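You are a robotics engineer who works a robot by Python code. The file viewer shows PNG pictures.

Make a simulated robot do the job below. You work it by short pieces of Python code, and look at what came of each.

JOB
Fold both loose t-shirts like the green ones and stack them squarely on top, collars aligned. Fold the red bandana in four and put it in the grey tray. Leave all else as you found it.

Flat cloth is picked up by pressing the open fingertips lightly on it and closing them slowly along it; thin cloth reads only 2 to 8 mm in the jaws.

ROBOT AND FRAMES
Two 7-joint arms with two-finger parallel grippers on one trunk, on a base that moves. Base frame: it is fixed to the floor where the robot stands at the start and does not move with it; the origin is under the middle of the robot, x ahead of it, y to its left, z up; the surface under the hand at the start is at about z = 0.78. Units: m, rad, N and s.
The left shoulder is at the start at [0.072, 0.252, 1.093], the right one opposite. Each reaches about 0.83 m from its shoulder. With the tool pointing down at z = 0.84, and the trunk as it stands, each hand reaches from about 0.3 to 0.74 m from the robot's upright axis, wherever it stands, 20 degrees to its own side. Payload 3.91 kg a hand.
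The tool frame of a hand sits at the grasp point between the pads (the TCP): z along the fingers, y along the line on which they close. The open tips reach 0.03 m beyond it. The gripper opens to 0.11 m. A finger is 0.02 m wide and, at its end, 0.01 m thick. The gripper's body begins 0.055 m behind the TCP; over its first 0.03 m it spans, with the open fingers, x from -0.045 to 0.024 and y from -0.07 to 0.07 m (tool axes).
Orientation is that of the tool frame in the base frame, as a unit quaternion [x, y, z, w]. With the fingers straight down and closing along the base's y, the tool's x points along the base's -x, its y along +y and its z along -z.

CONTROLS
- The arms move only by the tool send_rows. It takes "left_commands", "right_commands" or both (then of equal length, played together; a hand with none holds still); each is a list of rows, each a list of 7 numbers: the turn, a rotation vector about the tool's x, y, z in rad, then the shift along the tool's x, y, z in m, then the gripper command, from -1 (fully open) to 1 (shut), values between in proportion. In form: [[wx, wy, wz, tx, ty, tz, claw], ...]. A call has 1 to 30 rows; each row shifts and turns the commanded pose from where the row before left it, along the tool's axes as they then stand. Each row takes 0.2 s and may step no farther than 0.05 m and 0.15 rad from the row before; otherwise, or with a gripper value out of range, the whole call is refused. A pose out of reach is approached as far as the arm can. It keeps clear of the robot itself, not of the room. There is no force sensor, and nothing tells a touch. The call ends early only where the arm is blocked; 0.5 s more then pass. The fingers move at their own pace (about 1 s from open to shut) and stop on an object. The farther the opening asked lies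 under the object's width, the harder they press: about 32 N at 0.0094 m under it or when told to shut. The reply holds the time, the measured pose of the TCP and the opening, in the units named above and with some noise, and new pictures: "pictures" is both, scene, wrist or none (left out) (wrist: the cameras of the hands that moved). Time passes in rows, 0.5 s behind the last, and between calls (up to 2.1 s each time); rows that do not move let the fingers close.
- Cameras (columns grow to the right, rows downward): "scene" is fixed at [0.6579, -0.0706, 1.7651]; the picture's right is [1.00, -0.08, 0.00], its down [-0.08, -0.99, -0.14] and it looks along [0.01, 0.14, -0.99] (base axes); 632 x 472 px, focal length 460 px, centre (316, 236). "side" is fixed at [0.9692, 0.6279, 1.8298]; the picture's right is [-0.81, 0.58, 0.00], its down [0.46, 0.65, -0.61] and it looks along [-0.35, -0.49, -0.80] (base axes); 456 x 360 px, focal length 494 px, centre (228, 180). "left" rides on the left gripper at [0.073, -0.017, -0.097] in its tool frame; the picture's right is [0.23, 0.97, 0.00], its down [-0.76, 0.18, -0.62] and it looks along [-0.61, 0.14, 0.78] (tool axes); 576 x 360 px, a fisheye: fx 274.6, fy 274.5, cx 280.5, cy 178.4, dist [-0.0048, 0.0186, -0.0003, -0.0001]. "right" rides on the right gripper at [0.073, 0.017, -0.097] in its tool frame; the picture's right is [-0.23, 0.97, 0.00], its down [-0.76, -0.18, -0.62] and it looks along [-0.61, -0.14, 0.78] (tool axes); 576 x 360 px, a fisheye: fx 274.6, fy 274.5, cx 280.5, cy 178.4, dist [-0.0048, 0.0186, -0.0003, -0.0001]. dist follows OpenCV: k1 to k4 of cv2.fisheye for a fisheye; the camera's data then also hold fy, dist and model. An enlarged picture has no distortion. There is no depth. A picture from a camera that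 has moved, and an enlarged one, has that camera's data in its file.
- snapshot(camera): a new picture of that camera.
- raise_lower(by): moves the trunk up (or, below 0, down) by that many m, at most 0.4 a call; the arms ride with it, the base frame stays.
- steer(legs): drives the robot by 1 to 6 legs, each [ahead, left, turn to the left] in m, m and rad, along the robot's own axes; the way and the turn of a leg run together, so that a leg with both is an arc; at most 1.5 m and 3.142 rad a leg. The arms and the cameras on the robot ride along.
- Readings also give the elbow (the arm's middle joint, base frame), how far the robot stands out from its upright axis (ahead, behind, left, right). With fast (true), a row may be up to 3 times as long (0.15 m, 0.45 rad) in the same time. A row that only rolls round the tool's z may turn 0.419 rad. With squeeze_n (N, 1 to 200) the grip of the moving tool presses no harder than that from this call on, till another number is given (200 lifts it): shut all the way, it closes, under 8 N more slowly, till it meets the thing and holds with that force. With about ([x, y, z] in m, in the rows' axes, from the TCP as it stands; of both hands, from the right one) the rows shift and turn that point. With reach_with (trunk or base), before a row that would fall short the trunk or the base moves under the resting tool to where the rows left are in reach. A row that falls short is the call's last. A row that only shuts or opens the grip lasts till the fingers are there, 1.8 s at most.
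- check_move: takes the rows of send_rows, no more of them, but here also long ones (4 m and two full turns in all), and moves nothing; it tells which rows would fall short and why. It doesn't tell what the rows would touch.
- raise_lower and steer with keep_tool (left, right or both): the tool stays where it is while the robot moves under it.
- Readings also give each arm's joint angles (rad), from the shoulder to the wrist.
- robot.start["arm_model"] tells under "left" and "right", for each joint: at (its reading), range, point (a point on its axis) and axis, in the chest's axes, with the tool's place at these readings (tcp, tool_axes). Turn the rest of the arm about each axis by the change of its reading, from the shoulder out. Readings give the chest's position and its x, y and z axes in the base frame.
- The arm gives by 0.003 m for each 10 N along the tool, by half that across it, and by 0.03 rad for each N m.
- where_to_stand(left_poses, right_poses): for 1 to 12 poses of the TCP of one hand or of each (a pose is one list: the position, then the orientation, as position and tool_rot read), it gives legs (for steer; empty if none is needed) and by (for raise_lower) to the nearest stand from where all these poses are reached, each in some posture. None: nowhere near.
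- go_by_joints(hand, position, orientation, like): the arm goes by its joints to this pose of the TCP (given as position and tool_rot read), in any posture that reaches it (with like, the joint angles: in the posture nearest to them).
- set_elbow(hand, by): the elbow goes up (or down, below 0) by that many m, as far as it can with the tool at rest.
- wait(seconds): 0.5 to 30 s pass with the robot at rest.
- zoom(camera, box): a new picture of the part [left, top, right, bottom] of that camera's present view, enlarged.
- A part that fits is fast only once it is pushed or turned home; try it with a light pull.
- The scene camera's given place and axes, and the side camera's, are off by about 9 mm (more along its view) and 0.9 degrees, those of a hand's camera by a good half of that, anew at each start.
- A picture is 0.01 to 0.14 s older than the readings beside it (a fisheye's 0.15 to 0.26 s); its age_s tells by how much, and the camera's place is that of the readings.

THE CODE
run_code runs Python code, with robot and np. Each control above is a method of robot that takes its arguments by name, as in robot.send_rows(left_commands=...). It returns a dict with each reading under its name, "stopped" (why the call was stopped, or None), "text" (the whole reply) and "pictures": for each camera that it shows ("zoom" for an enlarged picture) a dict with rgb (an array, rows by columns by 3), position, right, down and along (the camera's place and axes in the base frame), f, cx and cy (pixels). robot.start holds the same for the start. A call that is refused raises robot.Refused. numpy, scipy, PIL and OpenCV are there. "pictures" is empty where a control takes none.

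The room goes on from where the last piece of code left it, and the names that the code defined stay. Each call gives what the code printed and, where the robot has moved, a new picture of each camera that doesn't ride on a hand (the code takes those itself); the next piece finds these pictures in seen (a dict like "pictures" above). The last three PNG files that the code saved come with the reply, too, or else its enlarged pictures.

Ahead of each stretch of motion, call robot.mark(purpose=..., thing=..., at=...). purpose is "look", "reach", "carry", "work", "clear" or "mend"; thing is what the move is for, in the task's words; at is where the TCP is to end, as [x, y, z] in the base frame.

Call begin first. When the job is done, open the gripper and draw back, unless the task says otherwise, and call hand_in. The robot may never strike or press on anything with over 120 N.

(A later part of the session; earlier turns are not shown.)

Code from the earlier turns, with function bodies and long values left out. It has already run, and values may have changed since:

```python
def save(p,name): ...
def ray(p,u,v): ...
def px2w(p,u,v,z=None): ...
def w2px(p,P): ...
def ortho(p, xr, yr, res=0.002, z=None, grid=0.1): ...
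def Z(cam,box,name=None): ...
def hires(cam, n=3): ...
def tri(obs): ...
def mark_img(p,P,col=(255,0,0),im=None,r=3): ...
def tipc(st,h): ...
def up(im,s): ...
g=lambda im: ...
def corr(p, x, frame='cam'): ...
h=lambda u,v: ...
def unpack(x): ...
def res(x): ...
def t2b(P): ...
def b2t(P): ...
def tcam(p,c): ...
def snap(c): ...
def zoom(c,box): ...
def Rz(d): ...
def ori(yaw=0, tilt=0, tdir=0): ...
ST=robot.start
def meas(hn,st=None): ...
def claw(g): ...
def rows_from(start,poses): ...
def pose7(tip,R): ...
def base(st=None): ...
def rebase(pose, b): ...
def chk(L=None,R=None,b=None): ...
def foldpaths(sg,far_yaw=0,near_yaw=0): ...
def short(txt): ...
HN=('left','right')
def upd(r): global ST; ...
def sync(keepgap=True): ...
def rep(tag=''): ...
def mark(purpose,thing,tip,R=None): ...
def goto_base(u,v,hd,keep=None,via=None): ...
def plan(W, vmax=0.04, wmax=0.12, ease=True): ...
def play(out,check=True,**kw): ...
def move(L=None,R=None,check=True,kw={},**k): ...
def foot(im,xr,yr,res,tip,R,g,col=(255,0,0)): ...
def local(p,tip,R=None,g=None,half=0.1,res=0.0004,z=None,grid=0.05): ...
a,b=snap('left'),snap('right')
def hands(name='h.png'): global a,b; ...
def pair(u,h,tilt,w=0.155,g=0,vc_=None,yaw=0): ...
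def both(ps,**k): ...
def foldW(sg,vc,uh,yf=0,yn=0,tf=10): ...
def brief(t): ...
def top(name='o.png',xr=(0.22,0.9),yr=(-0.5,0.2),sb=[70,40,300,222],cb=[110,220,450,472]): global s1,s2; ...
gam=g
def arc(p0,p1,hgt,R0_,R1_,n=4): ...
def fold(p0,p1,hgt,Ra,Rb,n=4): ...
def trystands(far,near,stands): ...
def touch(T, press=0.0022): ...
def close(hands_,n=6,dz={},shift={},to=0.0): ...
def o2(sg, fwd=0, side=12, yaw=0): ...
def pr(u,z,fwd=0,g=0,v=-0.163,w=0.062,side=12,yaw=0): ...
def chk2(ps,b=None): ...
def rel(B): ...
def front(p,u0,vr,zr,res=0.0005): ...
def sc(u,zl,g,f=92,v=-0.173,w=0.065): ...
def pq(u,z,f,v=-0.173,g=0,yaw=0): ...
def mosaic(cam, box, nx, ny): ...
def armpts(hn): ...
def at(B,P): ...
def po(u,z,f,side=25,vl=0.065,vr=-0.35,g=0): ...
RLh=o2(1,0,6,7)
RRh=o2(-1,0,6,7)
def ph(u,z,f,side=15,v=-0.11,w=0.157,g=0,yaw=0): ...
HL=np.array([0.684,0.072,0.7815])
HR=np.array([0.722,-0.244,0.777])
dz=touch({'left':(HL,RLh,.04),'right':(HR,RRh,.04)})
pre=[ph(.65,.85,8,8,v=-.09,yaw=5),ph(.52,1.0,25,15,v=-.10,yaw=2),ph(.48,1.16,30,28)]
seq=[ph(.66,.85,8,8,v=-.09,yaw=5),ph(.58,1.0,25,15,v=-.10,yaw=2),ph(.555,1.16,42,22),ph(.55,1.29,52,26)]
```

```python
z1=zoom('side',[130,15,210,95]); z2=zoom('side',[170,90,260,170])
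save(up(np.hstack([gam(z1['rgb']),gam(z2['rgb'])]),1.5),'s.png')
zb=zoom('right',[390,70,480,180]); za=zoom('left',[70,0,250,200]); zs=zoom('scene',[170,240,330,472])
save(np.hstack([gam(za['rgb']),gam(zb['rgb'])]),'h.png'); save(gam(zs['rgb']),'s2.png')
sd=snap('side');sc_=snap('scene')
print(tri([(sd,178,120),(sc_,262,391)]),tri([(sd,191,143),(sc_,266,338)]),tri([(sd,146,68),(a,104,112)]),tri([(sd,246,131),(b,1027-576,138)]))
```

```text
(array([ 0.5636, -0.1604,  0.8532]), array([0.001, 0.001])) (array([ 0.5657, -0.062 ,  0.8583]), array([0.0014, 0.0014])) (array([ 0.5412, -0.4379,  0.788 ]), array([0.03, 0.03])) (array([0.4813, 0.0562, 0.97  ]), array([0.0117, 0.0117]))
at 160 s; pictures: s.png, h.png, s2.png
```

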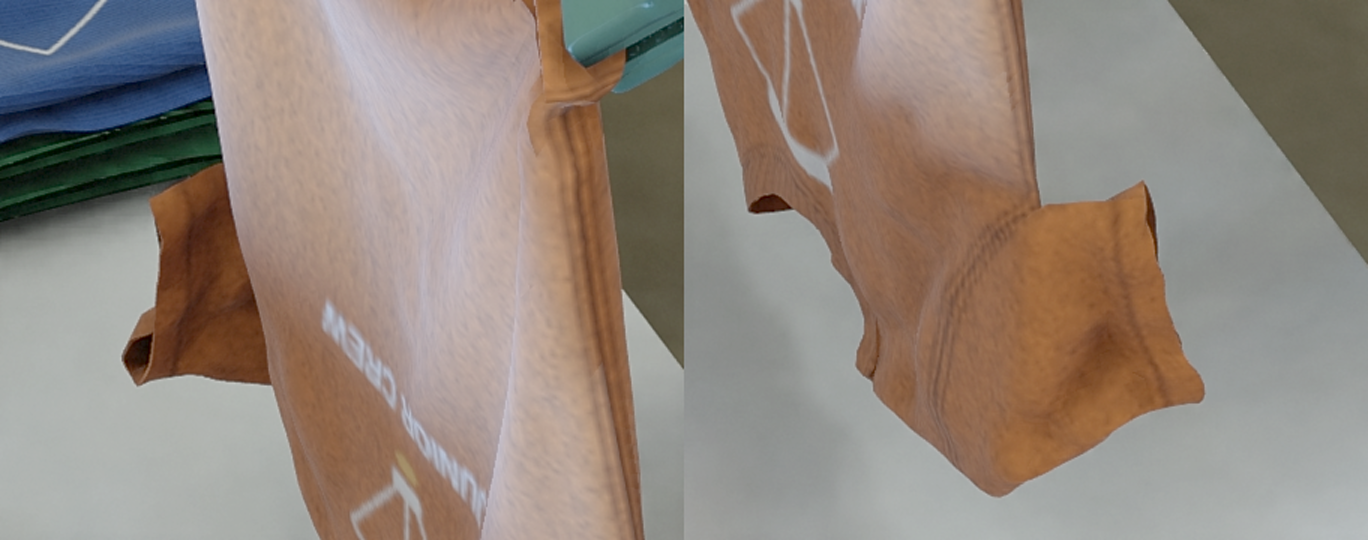

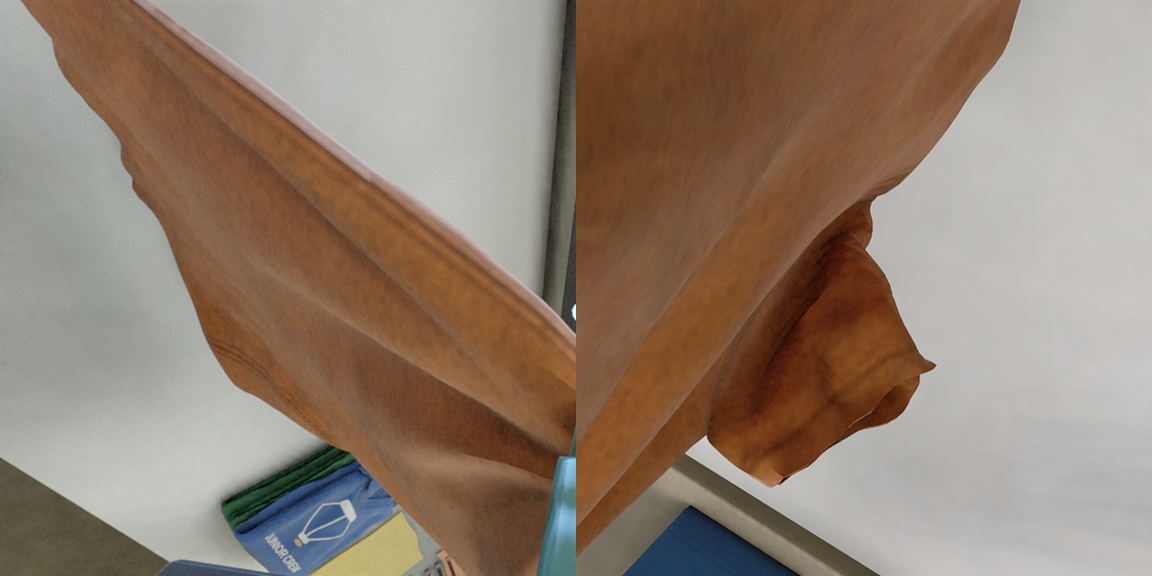

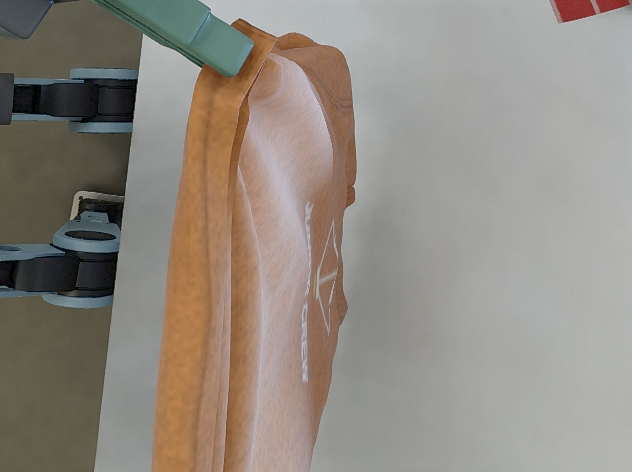

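```python
for zz in(0.93,0.95,0.97,0.99): print(zz,px2w(z1,130/1.5,380/1.5,zz),px2w(z2,(1203-684)/1.5,398/1.5,zz))
for zz in(1.03,1.05,1.07): print(zz,px2w(z1,152/1.5,200/1.5,zz),px2w(z2,(1143-684)/1.5,182/1.5,zz))
B=(-0.20,-0.13,0)
print(chk2([rel(B),ph(.27,1.22,48,24,v=-.15),ph(.33,1.15,35,20,v=-.15),ph(.47,1.02,15,15,v=-.11)],B))
B=(0.09,-0.11,0)
print(chk2([rel(B),ph(.47,1.02,15,15),ph(.60,.91,0,12),ph(.72,.80,-10,8),ph(.76,.80,-10,8,g=.035)],B))
```

```text
0.93 [ 0.6095 -0.3106  0.93  ] [0.4887 0.0711 0.93  ]
0.95 [ 0.6152 -0.2869  0.95  ] [0.4971 0.0864 0.95  ]
0.97 [ 0.6209 -0.2633  0.97  ] [0.5054 0.1016 0.97  ]
0.99 [ 0.6266 -0.2396  0.99  ] [0.5138 0.1168 0.99  ]
1.03 [ 0.5934 -0.2871  1.03  ] [0.5038 0.0531 1.03  ]
1.05 [ 0.6002 -0.2611  1.05  ] [0.5128 0.0707 1.05  ]
1.07 [ 0.607 -0.235  1.07 ] [0.5218 0.0883 1.07  ]
every row is in reach
right : row 5 (row 5: the arm is stretched; short by 0.004 m and 0.0 rad
at 160 s; pictures: scene, side
```

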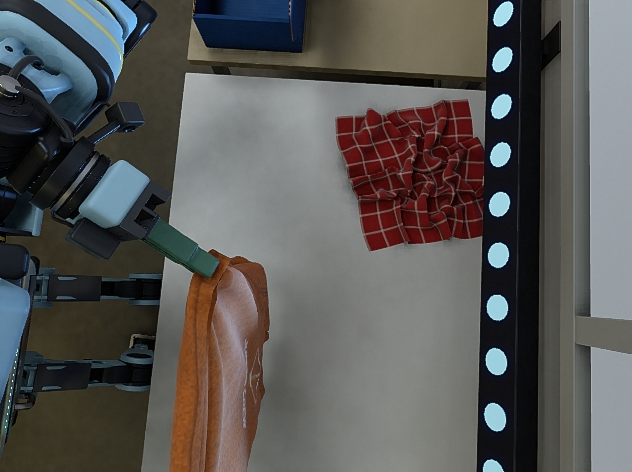

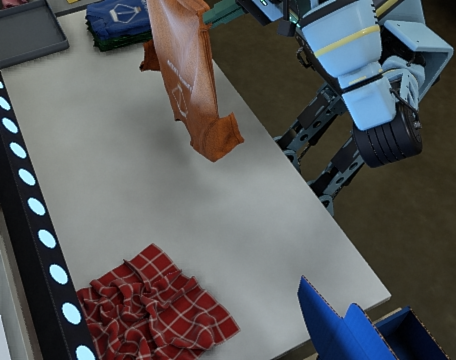

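```python
mark('work','orange t-shirt',[0.71,0.05,0.795],o2(1,-10,8))
goto_base(-0.21,-0.15,0); rep()
seq=[ph(.265,1.20,45,24,v=-.185),ph(.285,1.135,38,22,v=-.175),ph(.36,1.09,28,18,v=-.125),ph(.45,1.02,16,15,v=-.10)]
print(chk2(seq)); both(seq,vmax=0.025); rep()
hands('h1.png'); save(up(zoom('side',[150,0,380,230])['rgb'],2),'s.png')
```

```text
t=162.2 base=[-0.208 -0.146  0.028]
  left tip [0.2763 0.0064 1.2946] err(mm) [0. 0. 0.] rot 0.0 gap 0.0034
  right tip [ 0.2747 -0.3081  1.2907] err(mm) [0. 0. 0.] rot 0.0 gap 0.0030
every row is in reach
 t=166.1 base=[-0.209 -0.147  0.028]
  left tip [0.4505 0.0569 1.0232] err(mm) [ 0.5 -0.1 -0.8] rot 0.1 gap 0.0033
  right tip [ 0.4502 -0.2567  1.0202] err(mm) [0.2 0.3 0.2] rot 0.3 gap 0.0030
at 166 s; pictures: scene, side, h1.png, s.png
```

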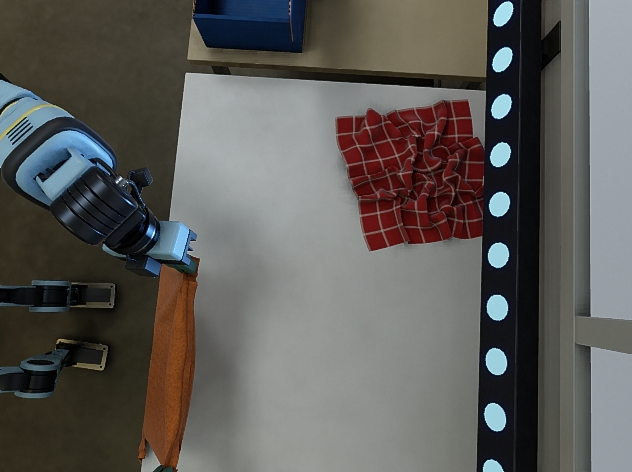

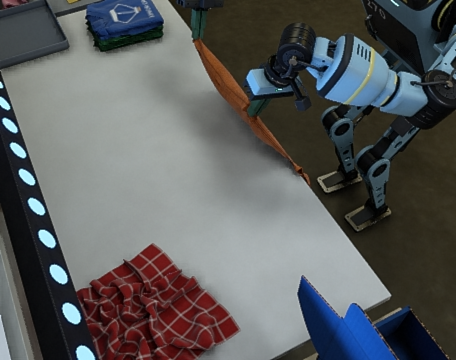

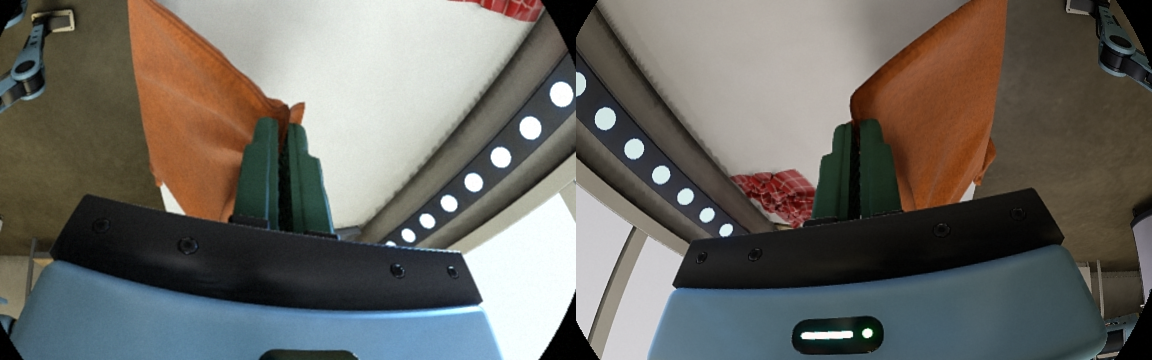

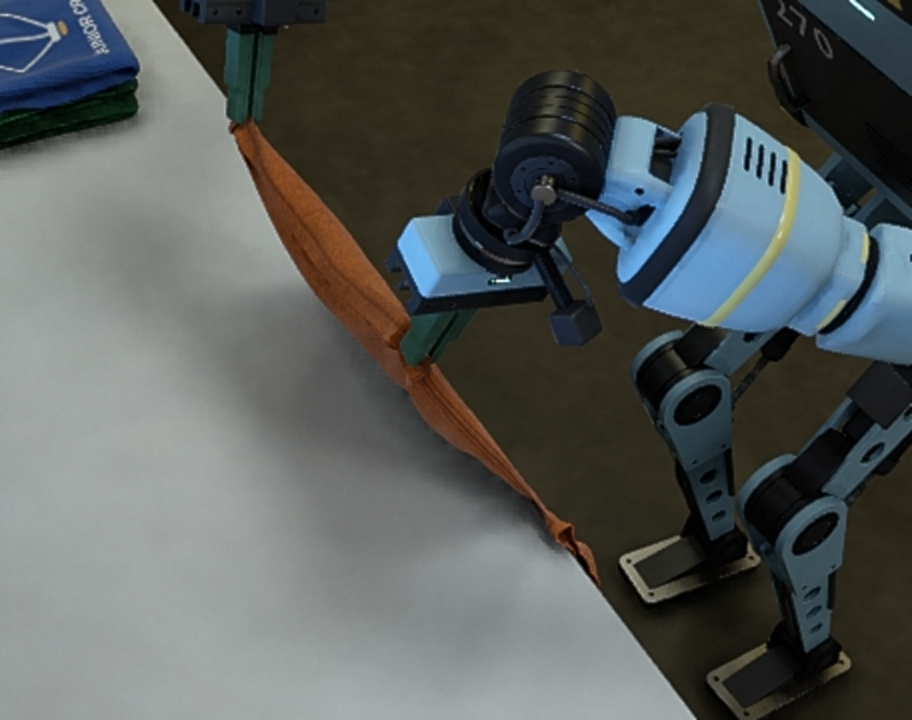

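```python
goto_base(0.075,-0.10,0,keep='both'); rep()
seq=[ph(.54,.955,5,12,v=-.10),ph(.62,.875,-4,10,v=-.10),ph(.68,.815,-12,8,v=-.10)]
both(seq,vmax=0.022); rep()
top(xr=(0.2,0.85),yr=(-0.45,0.25),sb=[90,50,340,250],cb=[100,190,420,472]); hands('h1.png')
```

```text
t=174.9 base=[ 0.068 -0.1   -0.259]
  left tip [0.4496 0.0559 1.0238] err(mm) [0. 0. 0.] rot 0.0 gap 0.0033
  right tip [ 0.4495 -0.2581  1.0193] err(mm) [0. 0. 0.] rot 0.0 gap 0.0030
 t=179.0 base=[ 0.068 -0.1   -0.259]
  left tip [0.6797 0.057  0.8188] err(mm) [-0.3 -0.  -0.2] rot 0.1 gap 0.0032
  right tip [ 0.6805 -0.2571  0.8153] err(mm) [ 0.5 -0.1  0.3] rot 0.2 gap 0.0029
at 179 s; pictures: scene, side, o.png, h1.png
```

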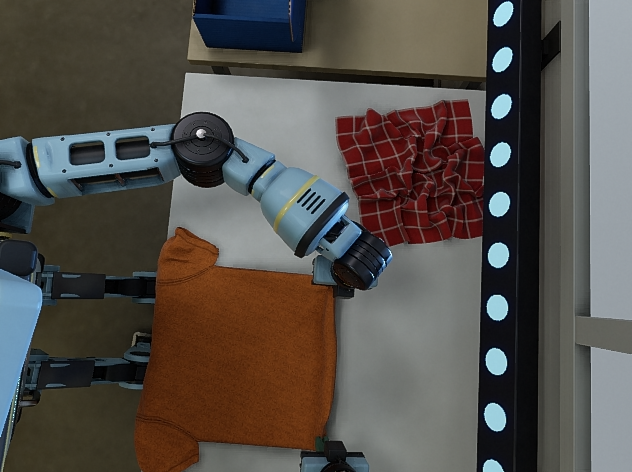

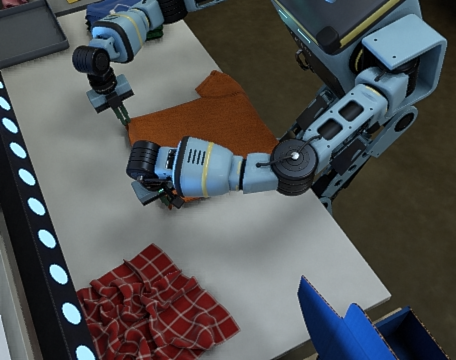

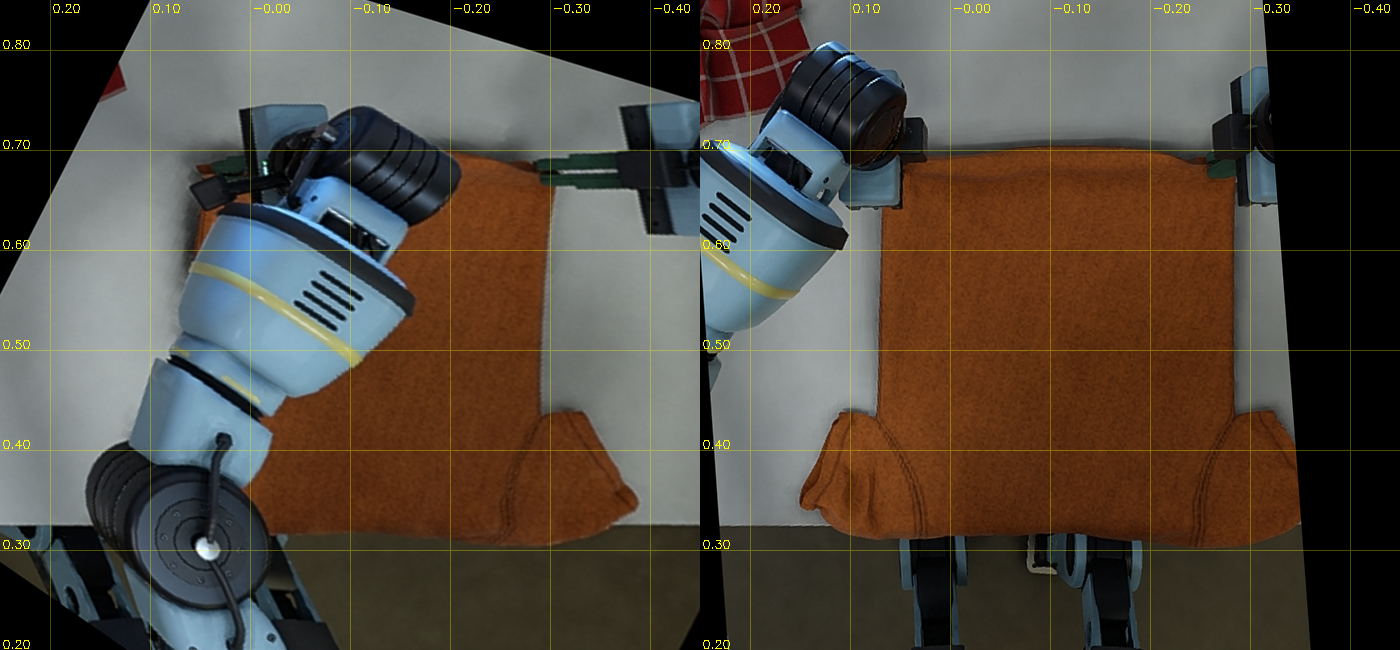

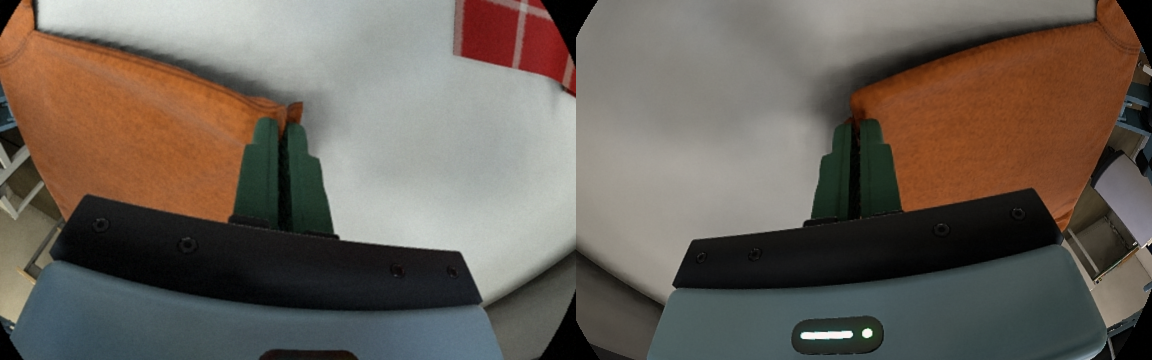

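```python
both([ph(.717,.792,-14,8,v=-.10)],vmax=0.015)
mark('clear','orange t-shirt',[0.72,0.06,0.87])
seq=[ph(.724,.791,-12,8,v=-.10,g=.028),ph(.748,.796,-4,8,v=-.10,g=.034),ph(.752,.825,3,6,v=-.10,g=.04),ph(.69,.87,8,4,v=-.10,g=.04,w=.15)]
both(seq,vmax=0.025); rep()
top(xr=(0.2,0.85),yr=(-0.45,0.25),sb=[90,50,340,250],cb=[100,190,420,472]); hands('h1.png')
```

```text
t=182.6 base=[ 0.068 -0.1   -0.259]
  left tip [0.6892 0.0491 0.8736] err(mm) [-0.8 -0.9 -0.4] rot 0.1 gap 0.0399
  right tip [ 0.6901 -0.2499  0.87  ] err(mm) [ 0.1  0.1 -0. ] rot 0.2 gap 0.0400
at 183 s; pictures: scene, side, o.png, h1.png
```

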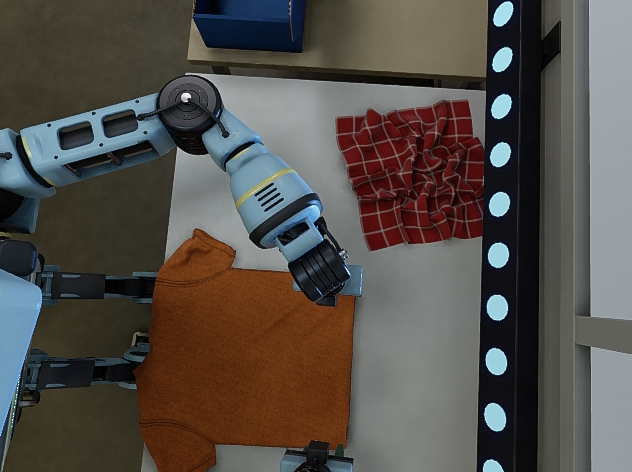

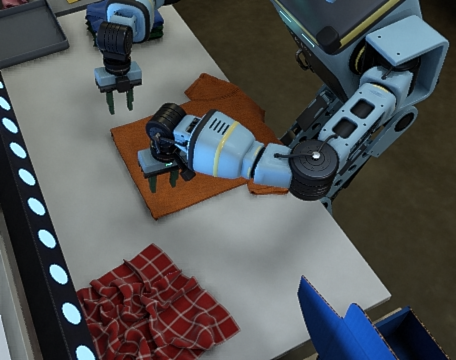

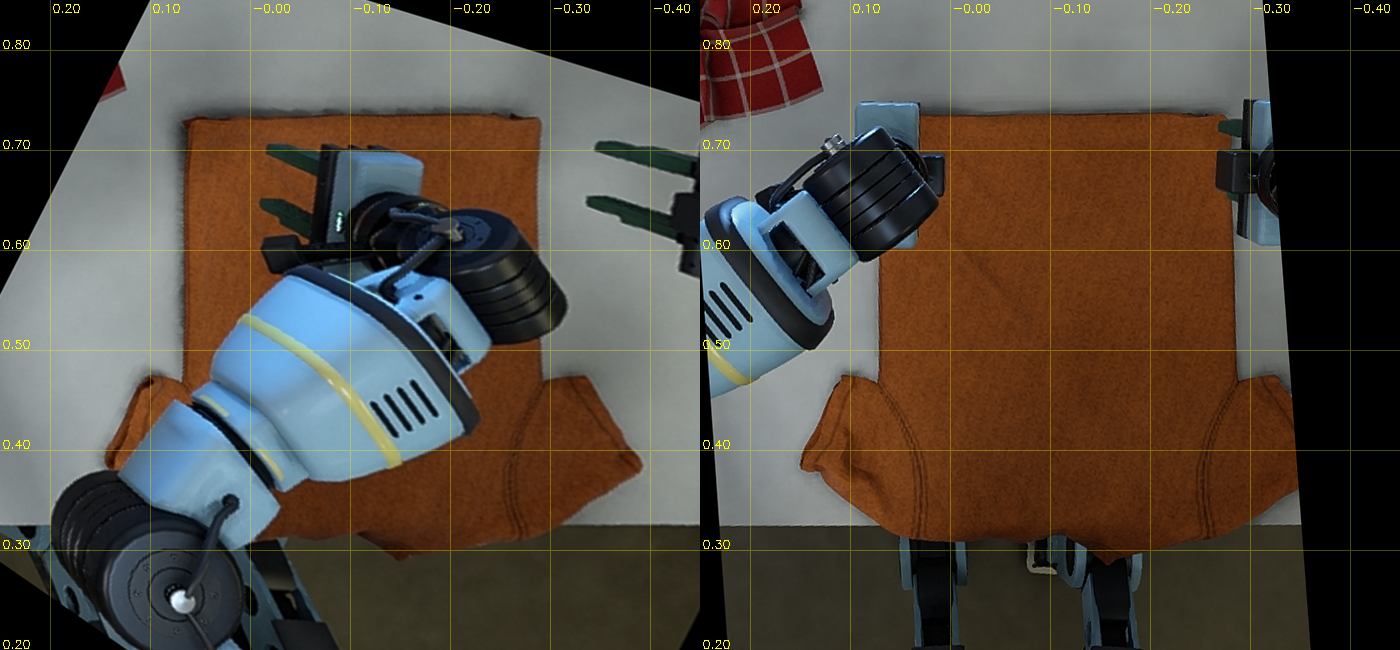

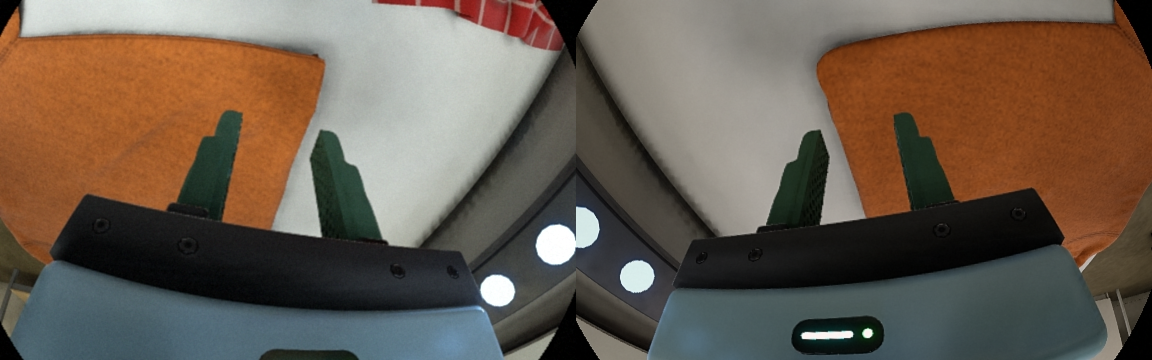

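```python
z1=zoom('side',[100,110,180,225]); z2=zoom('scene',[300,270,400,460])
za=zoom('left',[250,20,370,140]); zb=zoom('right',[200,10,320,130])
save(up(gam(z1['rgb']),2),'s.png'); save(np.hstack([gam(za['rgb']),gam(zb['rgb'])]),'h.png'); save(up(gam(z2['rgb']),2),'s2.png')
```

```text
at 183 s; pictures: s.png, h.png, s2.png
```

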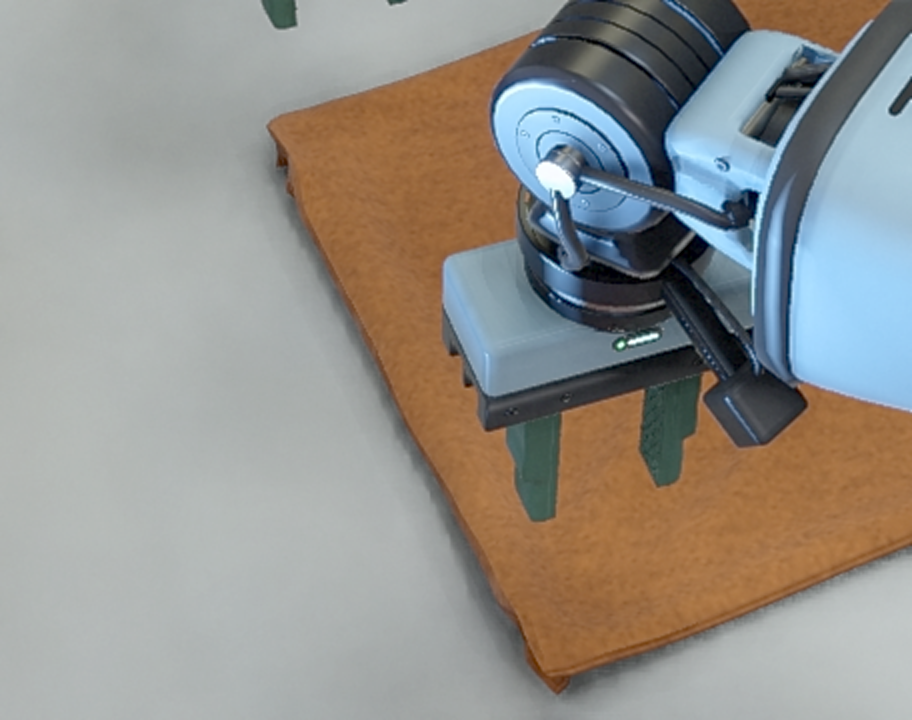

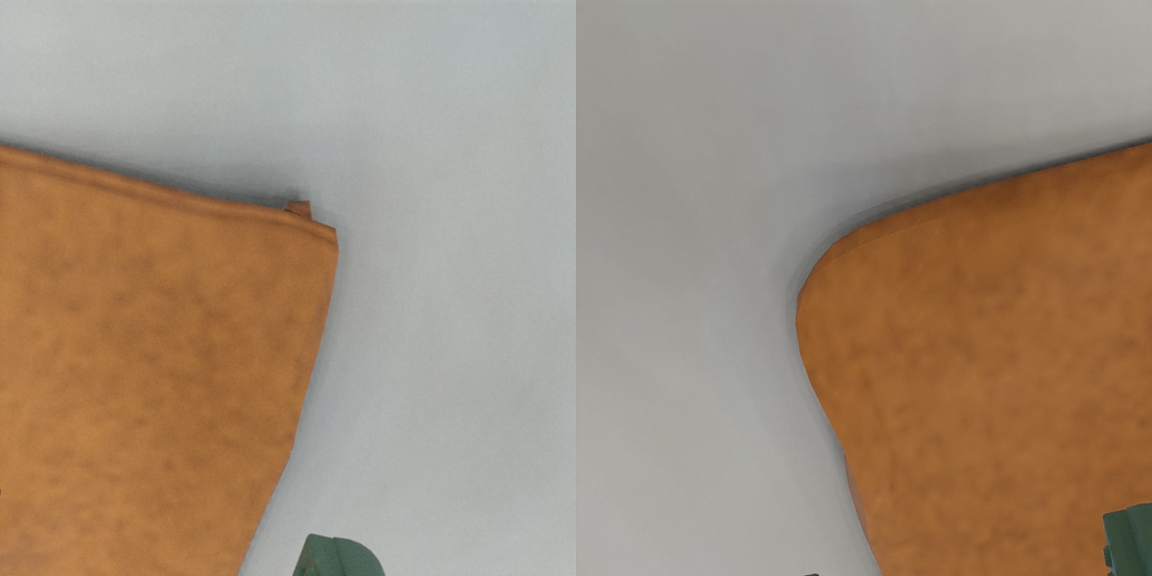

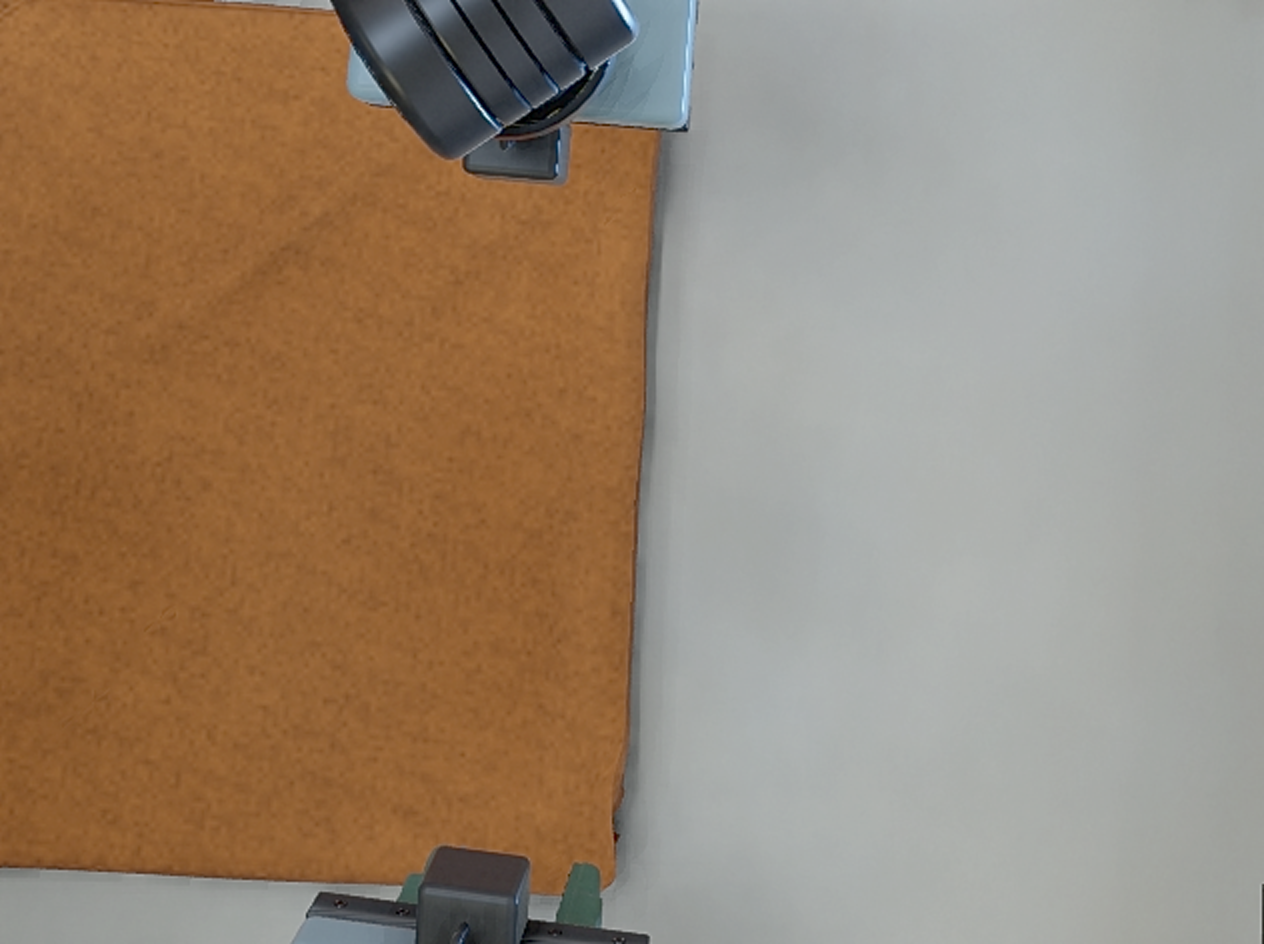

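```python
PN=np.array([0.396,0.121,0.781]); PF=np.array([0.682,0.048,0.777])
far=fold(PF,[0.682,-0.057,0.795],0.05,ori(0,4),ori(0,22,75))+[([0.682,-0.11,0.80],ori(0,20,60),.04)]
near=fold(PN,[0.394,-0.135,0.80],0.09,ori(0),ori(0,8,-90))+[([0.394,-0.18,0.81],ori(0),.04)]
for B in[(0.07,-0.115,17),(0.05,-0.115,17)]:
    print(B,brief(chk([rel(B)[0]]+near,[rel(B)[1]]+far,b=B)), at(B,meas('left')[0]),at(B,meas('right')[0]))
```

```text
(0.07, -0.115, 17) every row is in reach [0.6188 0.2117 0.8736] [ 0.7083 -0.0736  0.87  ]
(0.05, -0.115, 17) every row is in reach [0.5988 0.2117 0.8736] [ 0.6883 -0.0736  0.87  ]
at 183 s; pictures: scene, side
```

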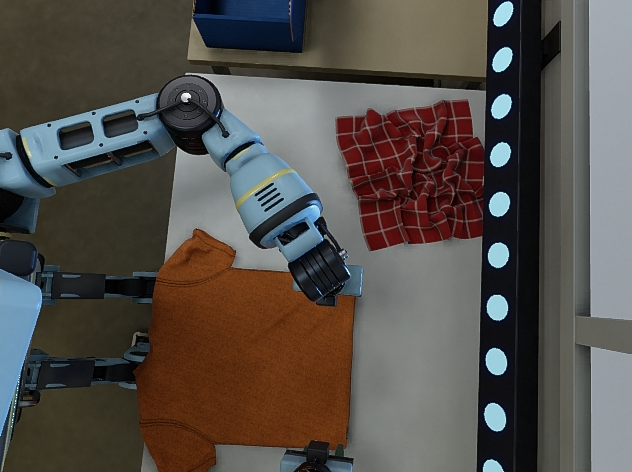

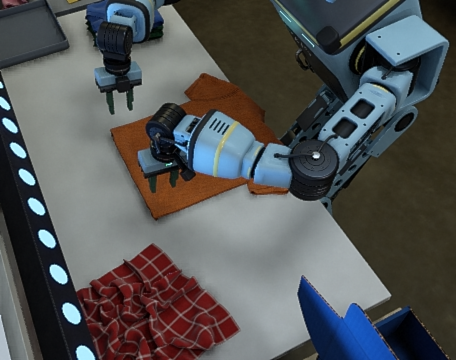

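```python
mark('reach','orange t-shirt left sleeve and side',PN)
goto_base(0.06,-0.115,17)
move([([0.47,0.15,0.865],ori(-30),.04),(PN+[0,0,.04],ori(0),.04)],[([0.695,-0.02,0.86],ori(40,6),.04),(PF+[0,0,.04],ori(0,4),.04)]); rep()
hands('h0.png')
save(np.hstack([local(a,PN,ori(0),.04,z=0.789),local(b,PF,ori(0),.04,z=0.784)]),'h.png')
```

```text
t=188.1 base=[ 0.064 -0.118 16.701]
  left tip [0.3959 0.121  0.8205] err(mm) [-0.1 -0.  -0.5] rot 0.3 gap 0.0399
  right tip [0.6812 0.048  0.8169] err(mm) [-0.8 -0.  -0.1] rot 0.2 gap 0.0400
at 188 s; pictures: scene, side, h0.png, h.png
```

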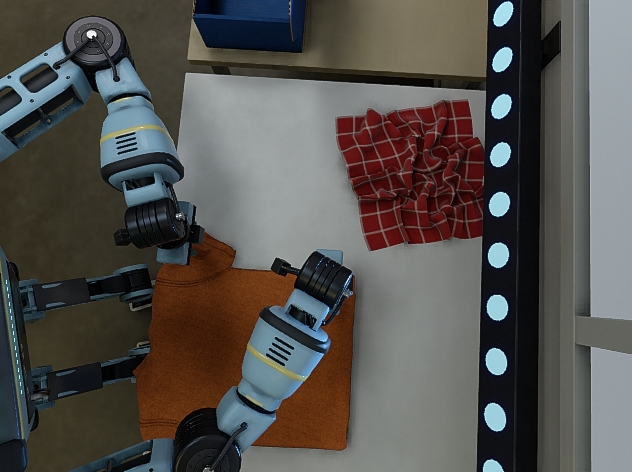

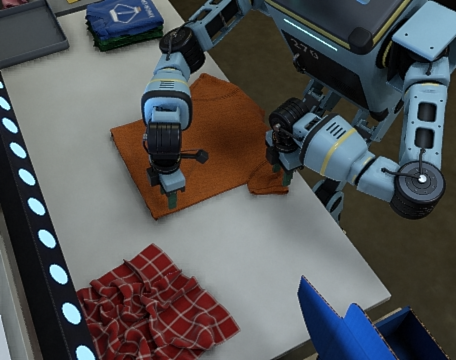

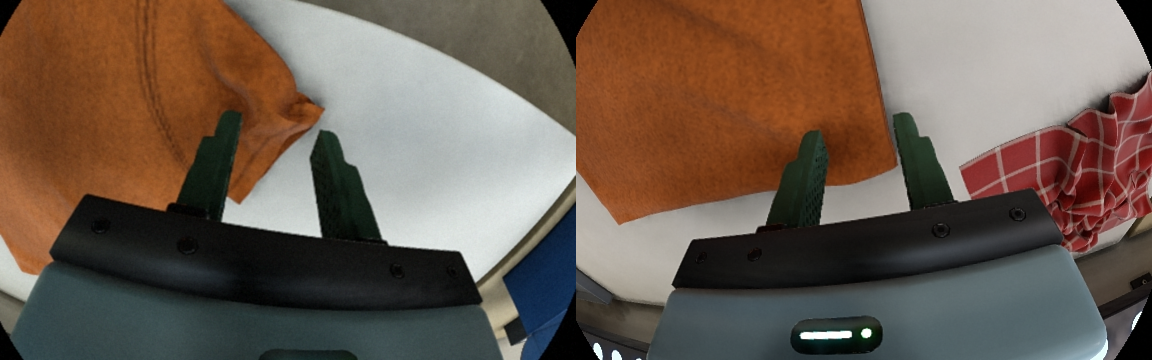

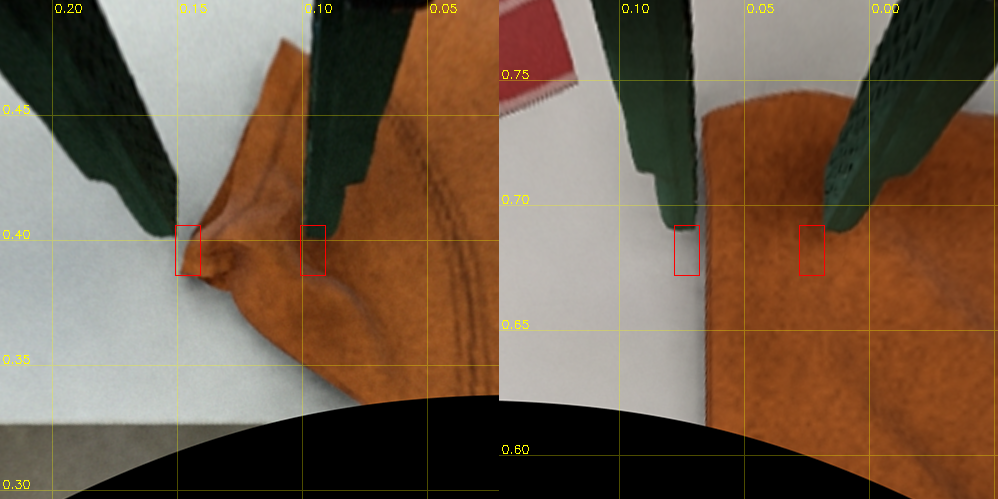

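```python
PN=np.array([0.394,0.122,0.7808]); PF=np.array([0.684,0.042,0.7765])
dz=touch({'left':(PN,ori(0),.04),'right':(PF,ori(0,4),.04)})
close(HN,dz=dz,shift={'left':[0,-.015,0],'right':[0,-.015,0]}); rep()
if min(ST['left_finger_gap'],ST['right_finger_gap'])>0.002:
    mark('work','orange t-shirt left side',[0.394,-0.135,0.80])
    move([([0.394,0.075,0.84],ori(0),0),([0.394,0.0,0.885],ori(0,4,-90),0)],[([0.684,0.02,0.81],ori(0,6,30),0),([0.684,-0.008,0.838],ori(0,12,70),0)],vmax=0.026); rep()
    hands('h0.png'); save(up(gam(zoom('side',[90,100,230,230])['rgb']),2),'s.png')
```

```text
touch z {'left': np.float64(0.784), 'right': np.float64(0.7792)} {'left': np.float64(0.003201020356104145), 'right': np.float64(0.0026693856541013528)}
 t=190.5 base=[ 0.064 -0.118 16.701]
  left tip [0.394  0.1083 0.7842] err(mm) [0.  1.3 2.8] rot 0.5 gap 0.0039
  right tip [0.683  0.0281 0.7796] err(mm) [-1.   1.1  3. ] rot 0.4 gap 0.0036
 t=192.4 base=[ 0.064 -0.118 16.701]
  left tip [0.3933 0.0001 0.8851] err(mm) [-0.7  0.1  0.1] rot 0.3 gap 0.0038
  right tip [ 0.6837 -0.0076  0.838 ] err(mm) [-0.3  0.4  0. ] rot 0.4 gap 0.0036
at 193 s; pictures: scene, side, h0.png, s.png
```

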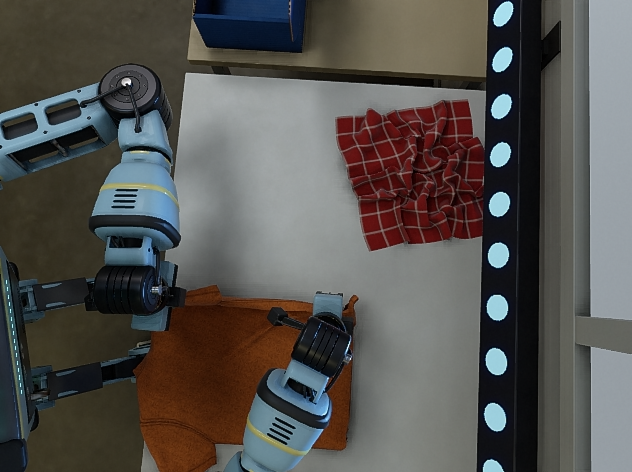

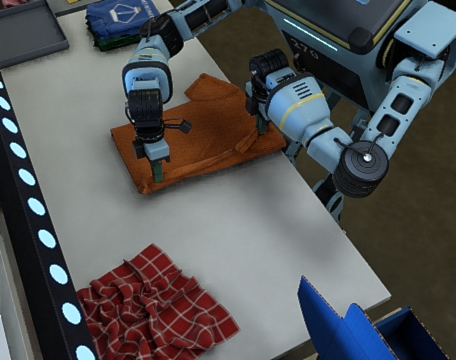

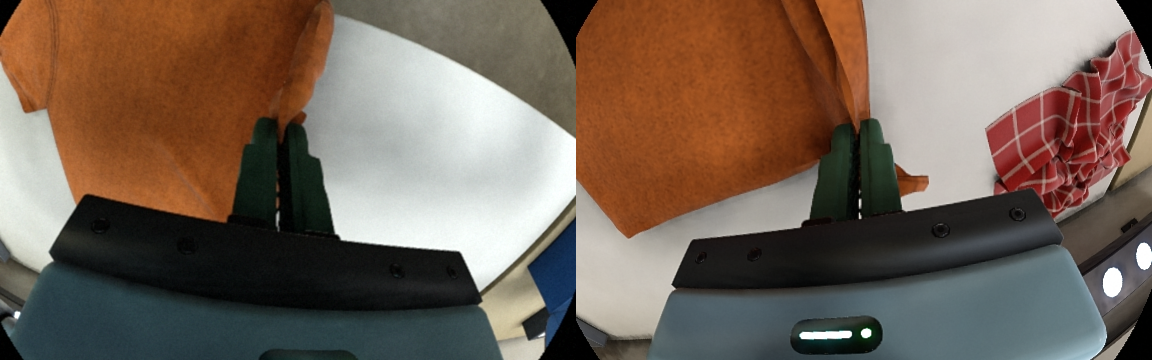

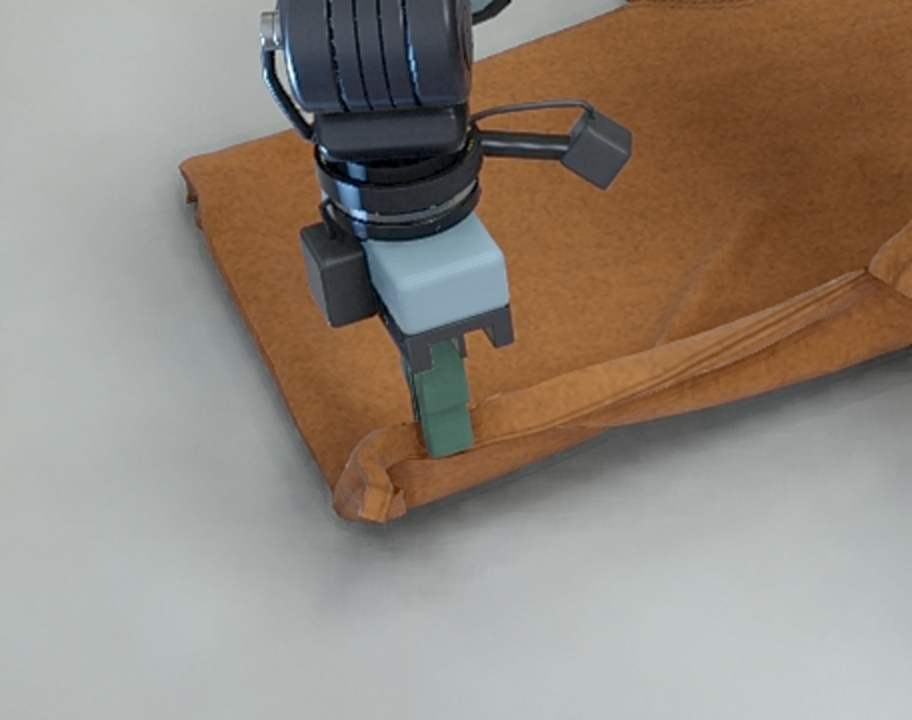

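```python
move([([0.394,-0.075,0.855],ori(0,7,-90),0),([0.394,-0.128,0.80],ori(0,8,-90),0)],[([0.684,-0.040,0.822],ori(0,18,75),0),([0.684,-0.060,0.795],ori(0,22,75),0)],vmax=0.022); rep()
def topo(): top(xr=(0.2,0.85),yr=(-0.45,0.25),sb=[90,50,340,250],cb=[100,190,420,472])
topo(); hands('h0.png')
```

```text
t=194.9 base=[ 0.064 -0.118 16.701]
  left tip [ 0.3938 -0.1278  0.7999] err(mm) [-0.2  0.2 -0.1] rot 0.1 gap 0.0038
  right tip [ 0.6834 -0.0595  0.7949] err(mm) [-0.6  0.5 -0.1] rot 0.3 gap 0.0036
at 195 s; pictures: scene, side, o.png, h0.png
```

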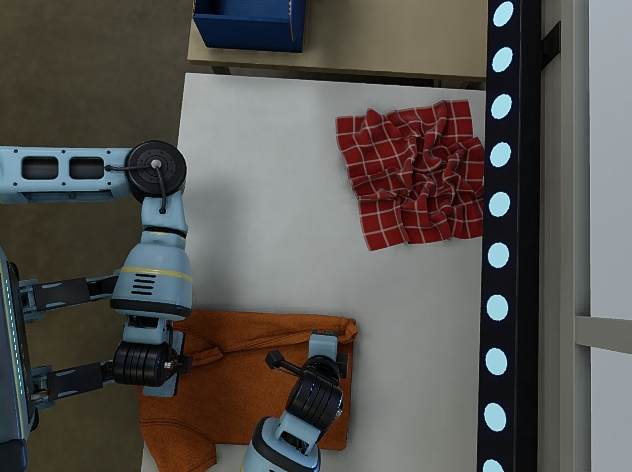

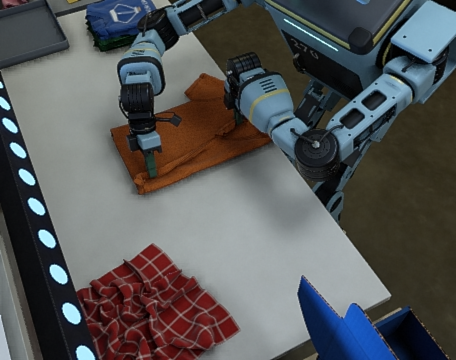

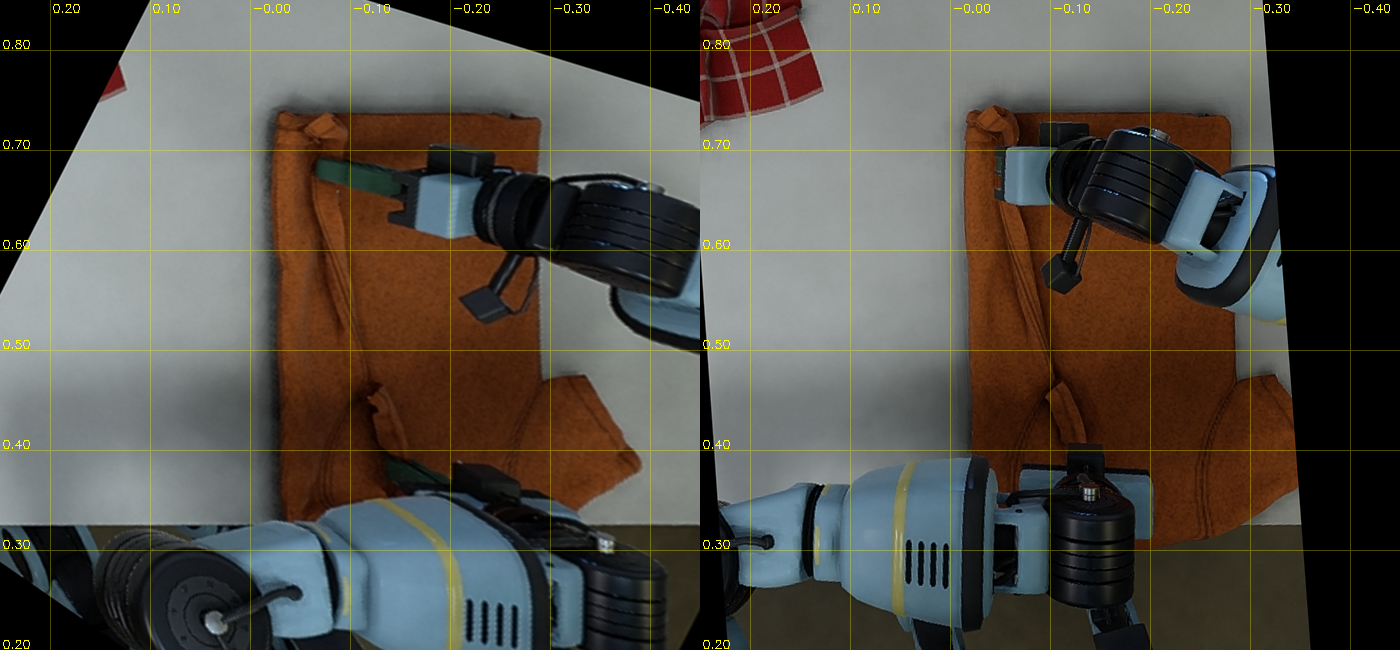

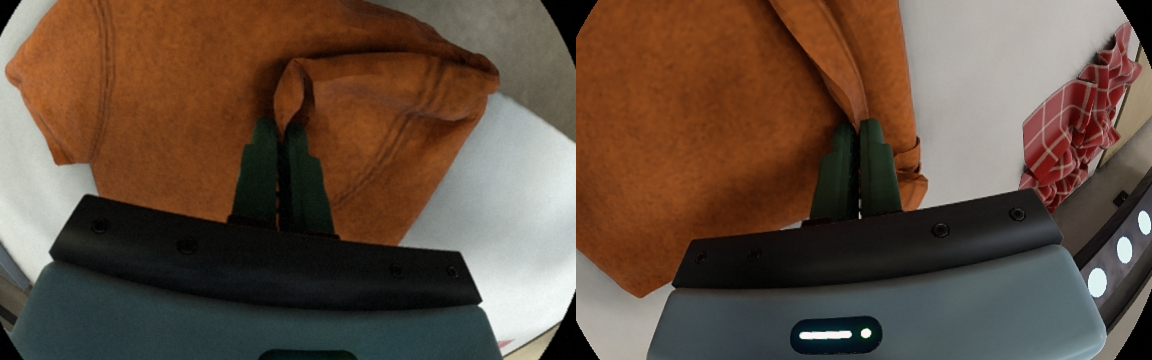

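```python
mark('clear','orange t-shirt',[0.40,-0.22,0.87])
move([([0.394,-0.143,0.80],ori(0,6,-90),0.03),([0.392,-0.160,0.80],ori(0,4,-90),0.034),([0.392,-0.20,0.804],ori(0),0.036),([0.40,-0.215,0.87],ori(0),0.04)],
     [([0.690,-0.064,0.80],ori(0,20,75),0.036),([0.714,-0.064,0.803],ori(0,18,65),0.04),([0.72,-0.125,0.80],ori(0,16,50),0.04),([0.70,-0.15,0.865],ori(0,8,20),0.04)],vmax=0.024); rep()
topo(); hands('h0.png')
```

```text
NOT SENT: left hand would fall short: row 7, 8, 9, 10 (row 7: the arm would meet the robot's body; short by 0.006 m and 0.0 rad; no clear posture reaches the last pose from here; it does with the base -0.071 m ahead and -0.071 to the left; it does with the tool turned by [-0.262, 0.035, 0.0] rad about the base axes; with reach_with the robot looks for a place from which the rows are in reach)
 t=194.9 base=[ 0.064 -0.118 16.701]
  left tip [ 0.3938 -0.1278  0.7999] err(mm) [-0.2  0.2 -0.1] rot 0.1 gap 0.0038
  right tip [ 0.6834 -0.0595  0.7949] err(mm) [-0.6  0.5 -0.1] rot 0.3 gap 0.0036
at 195 s; pictures: scene, side, o.png, h0.png
```

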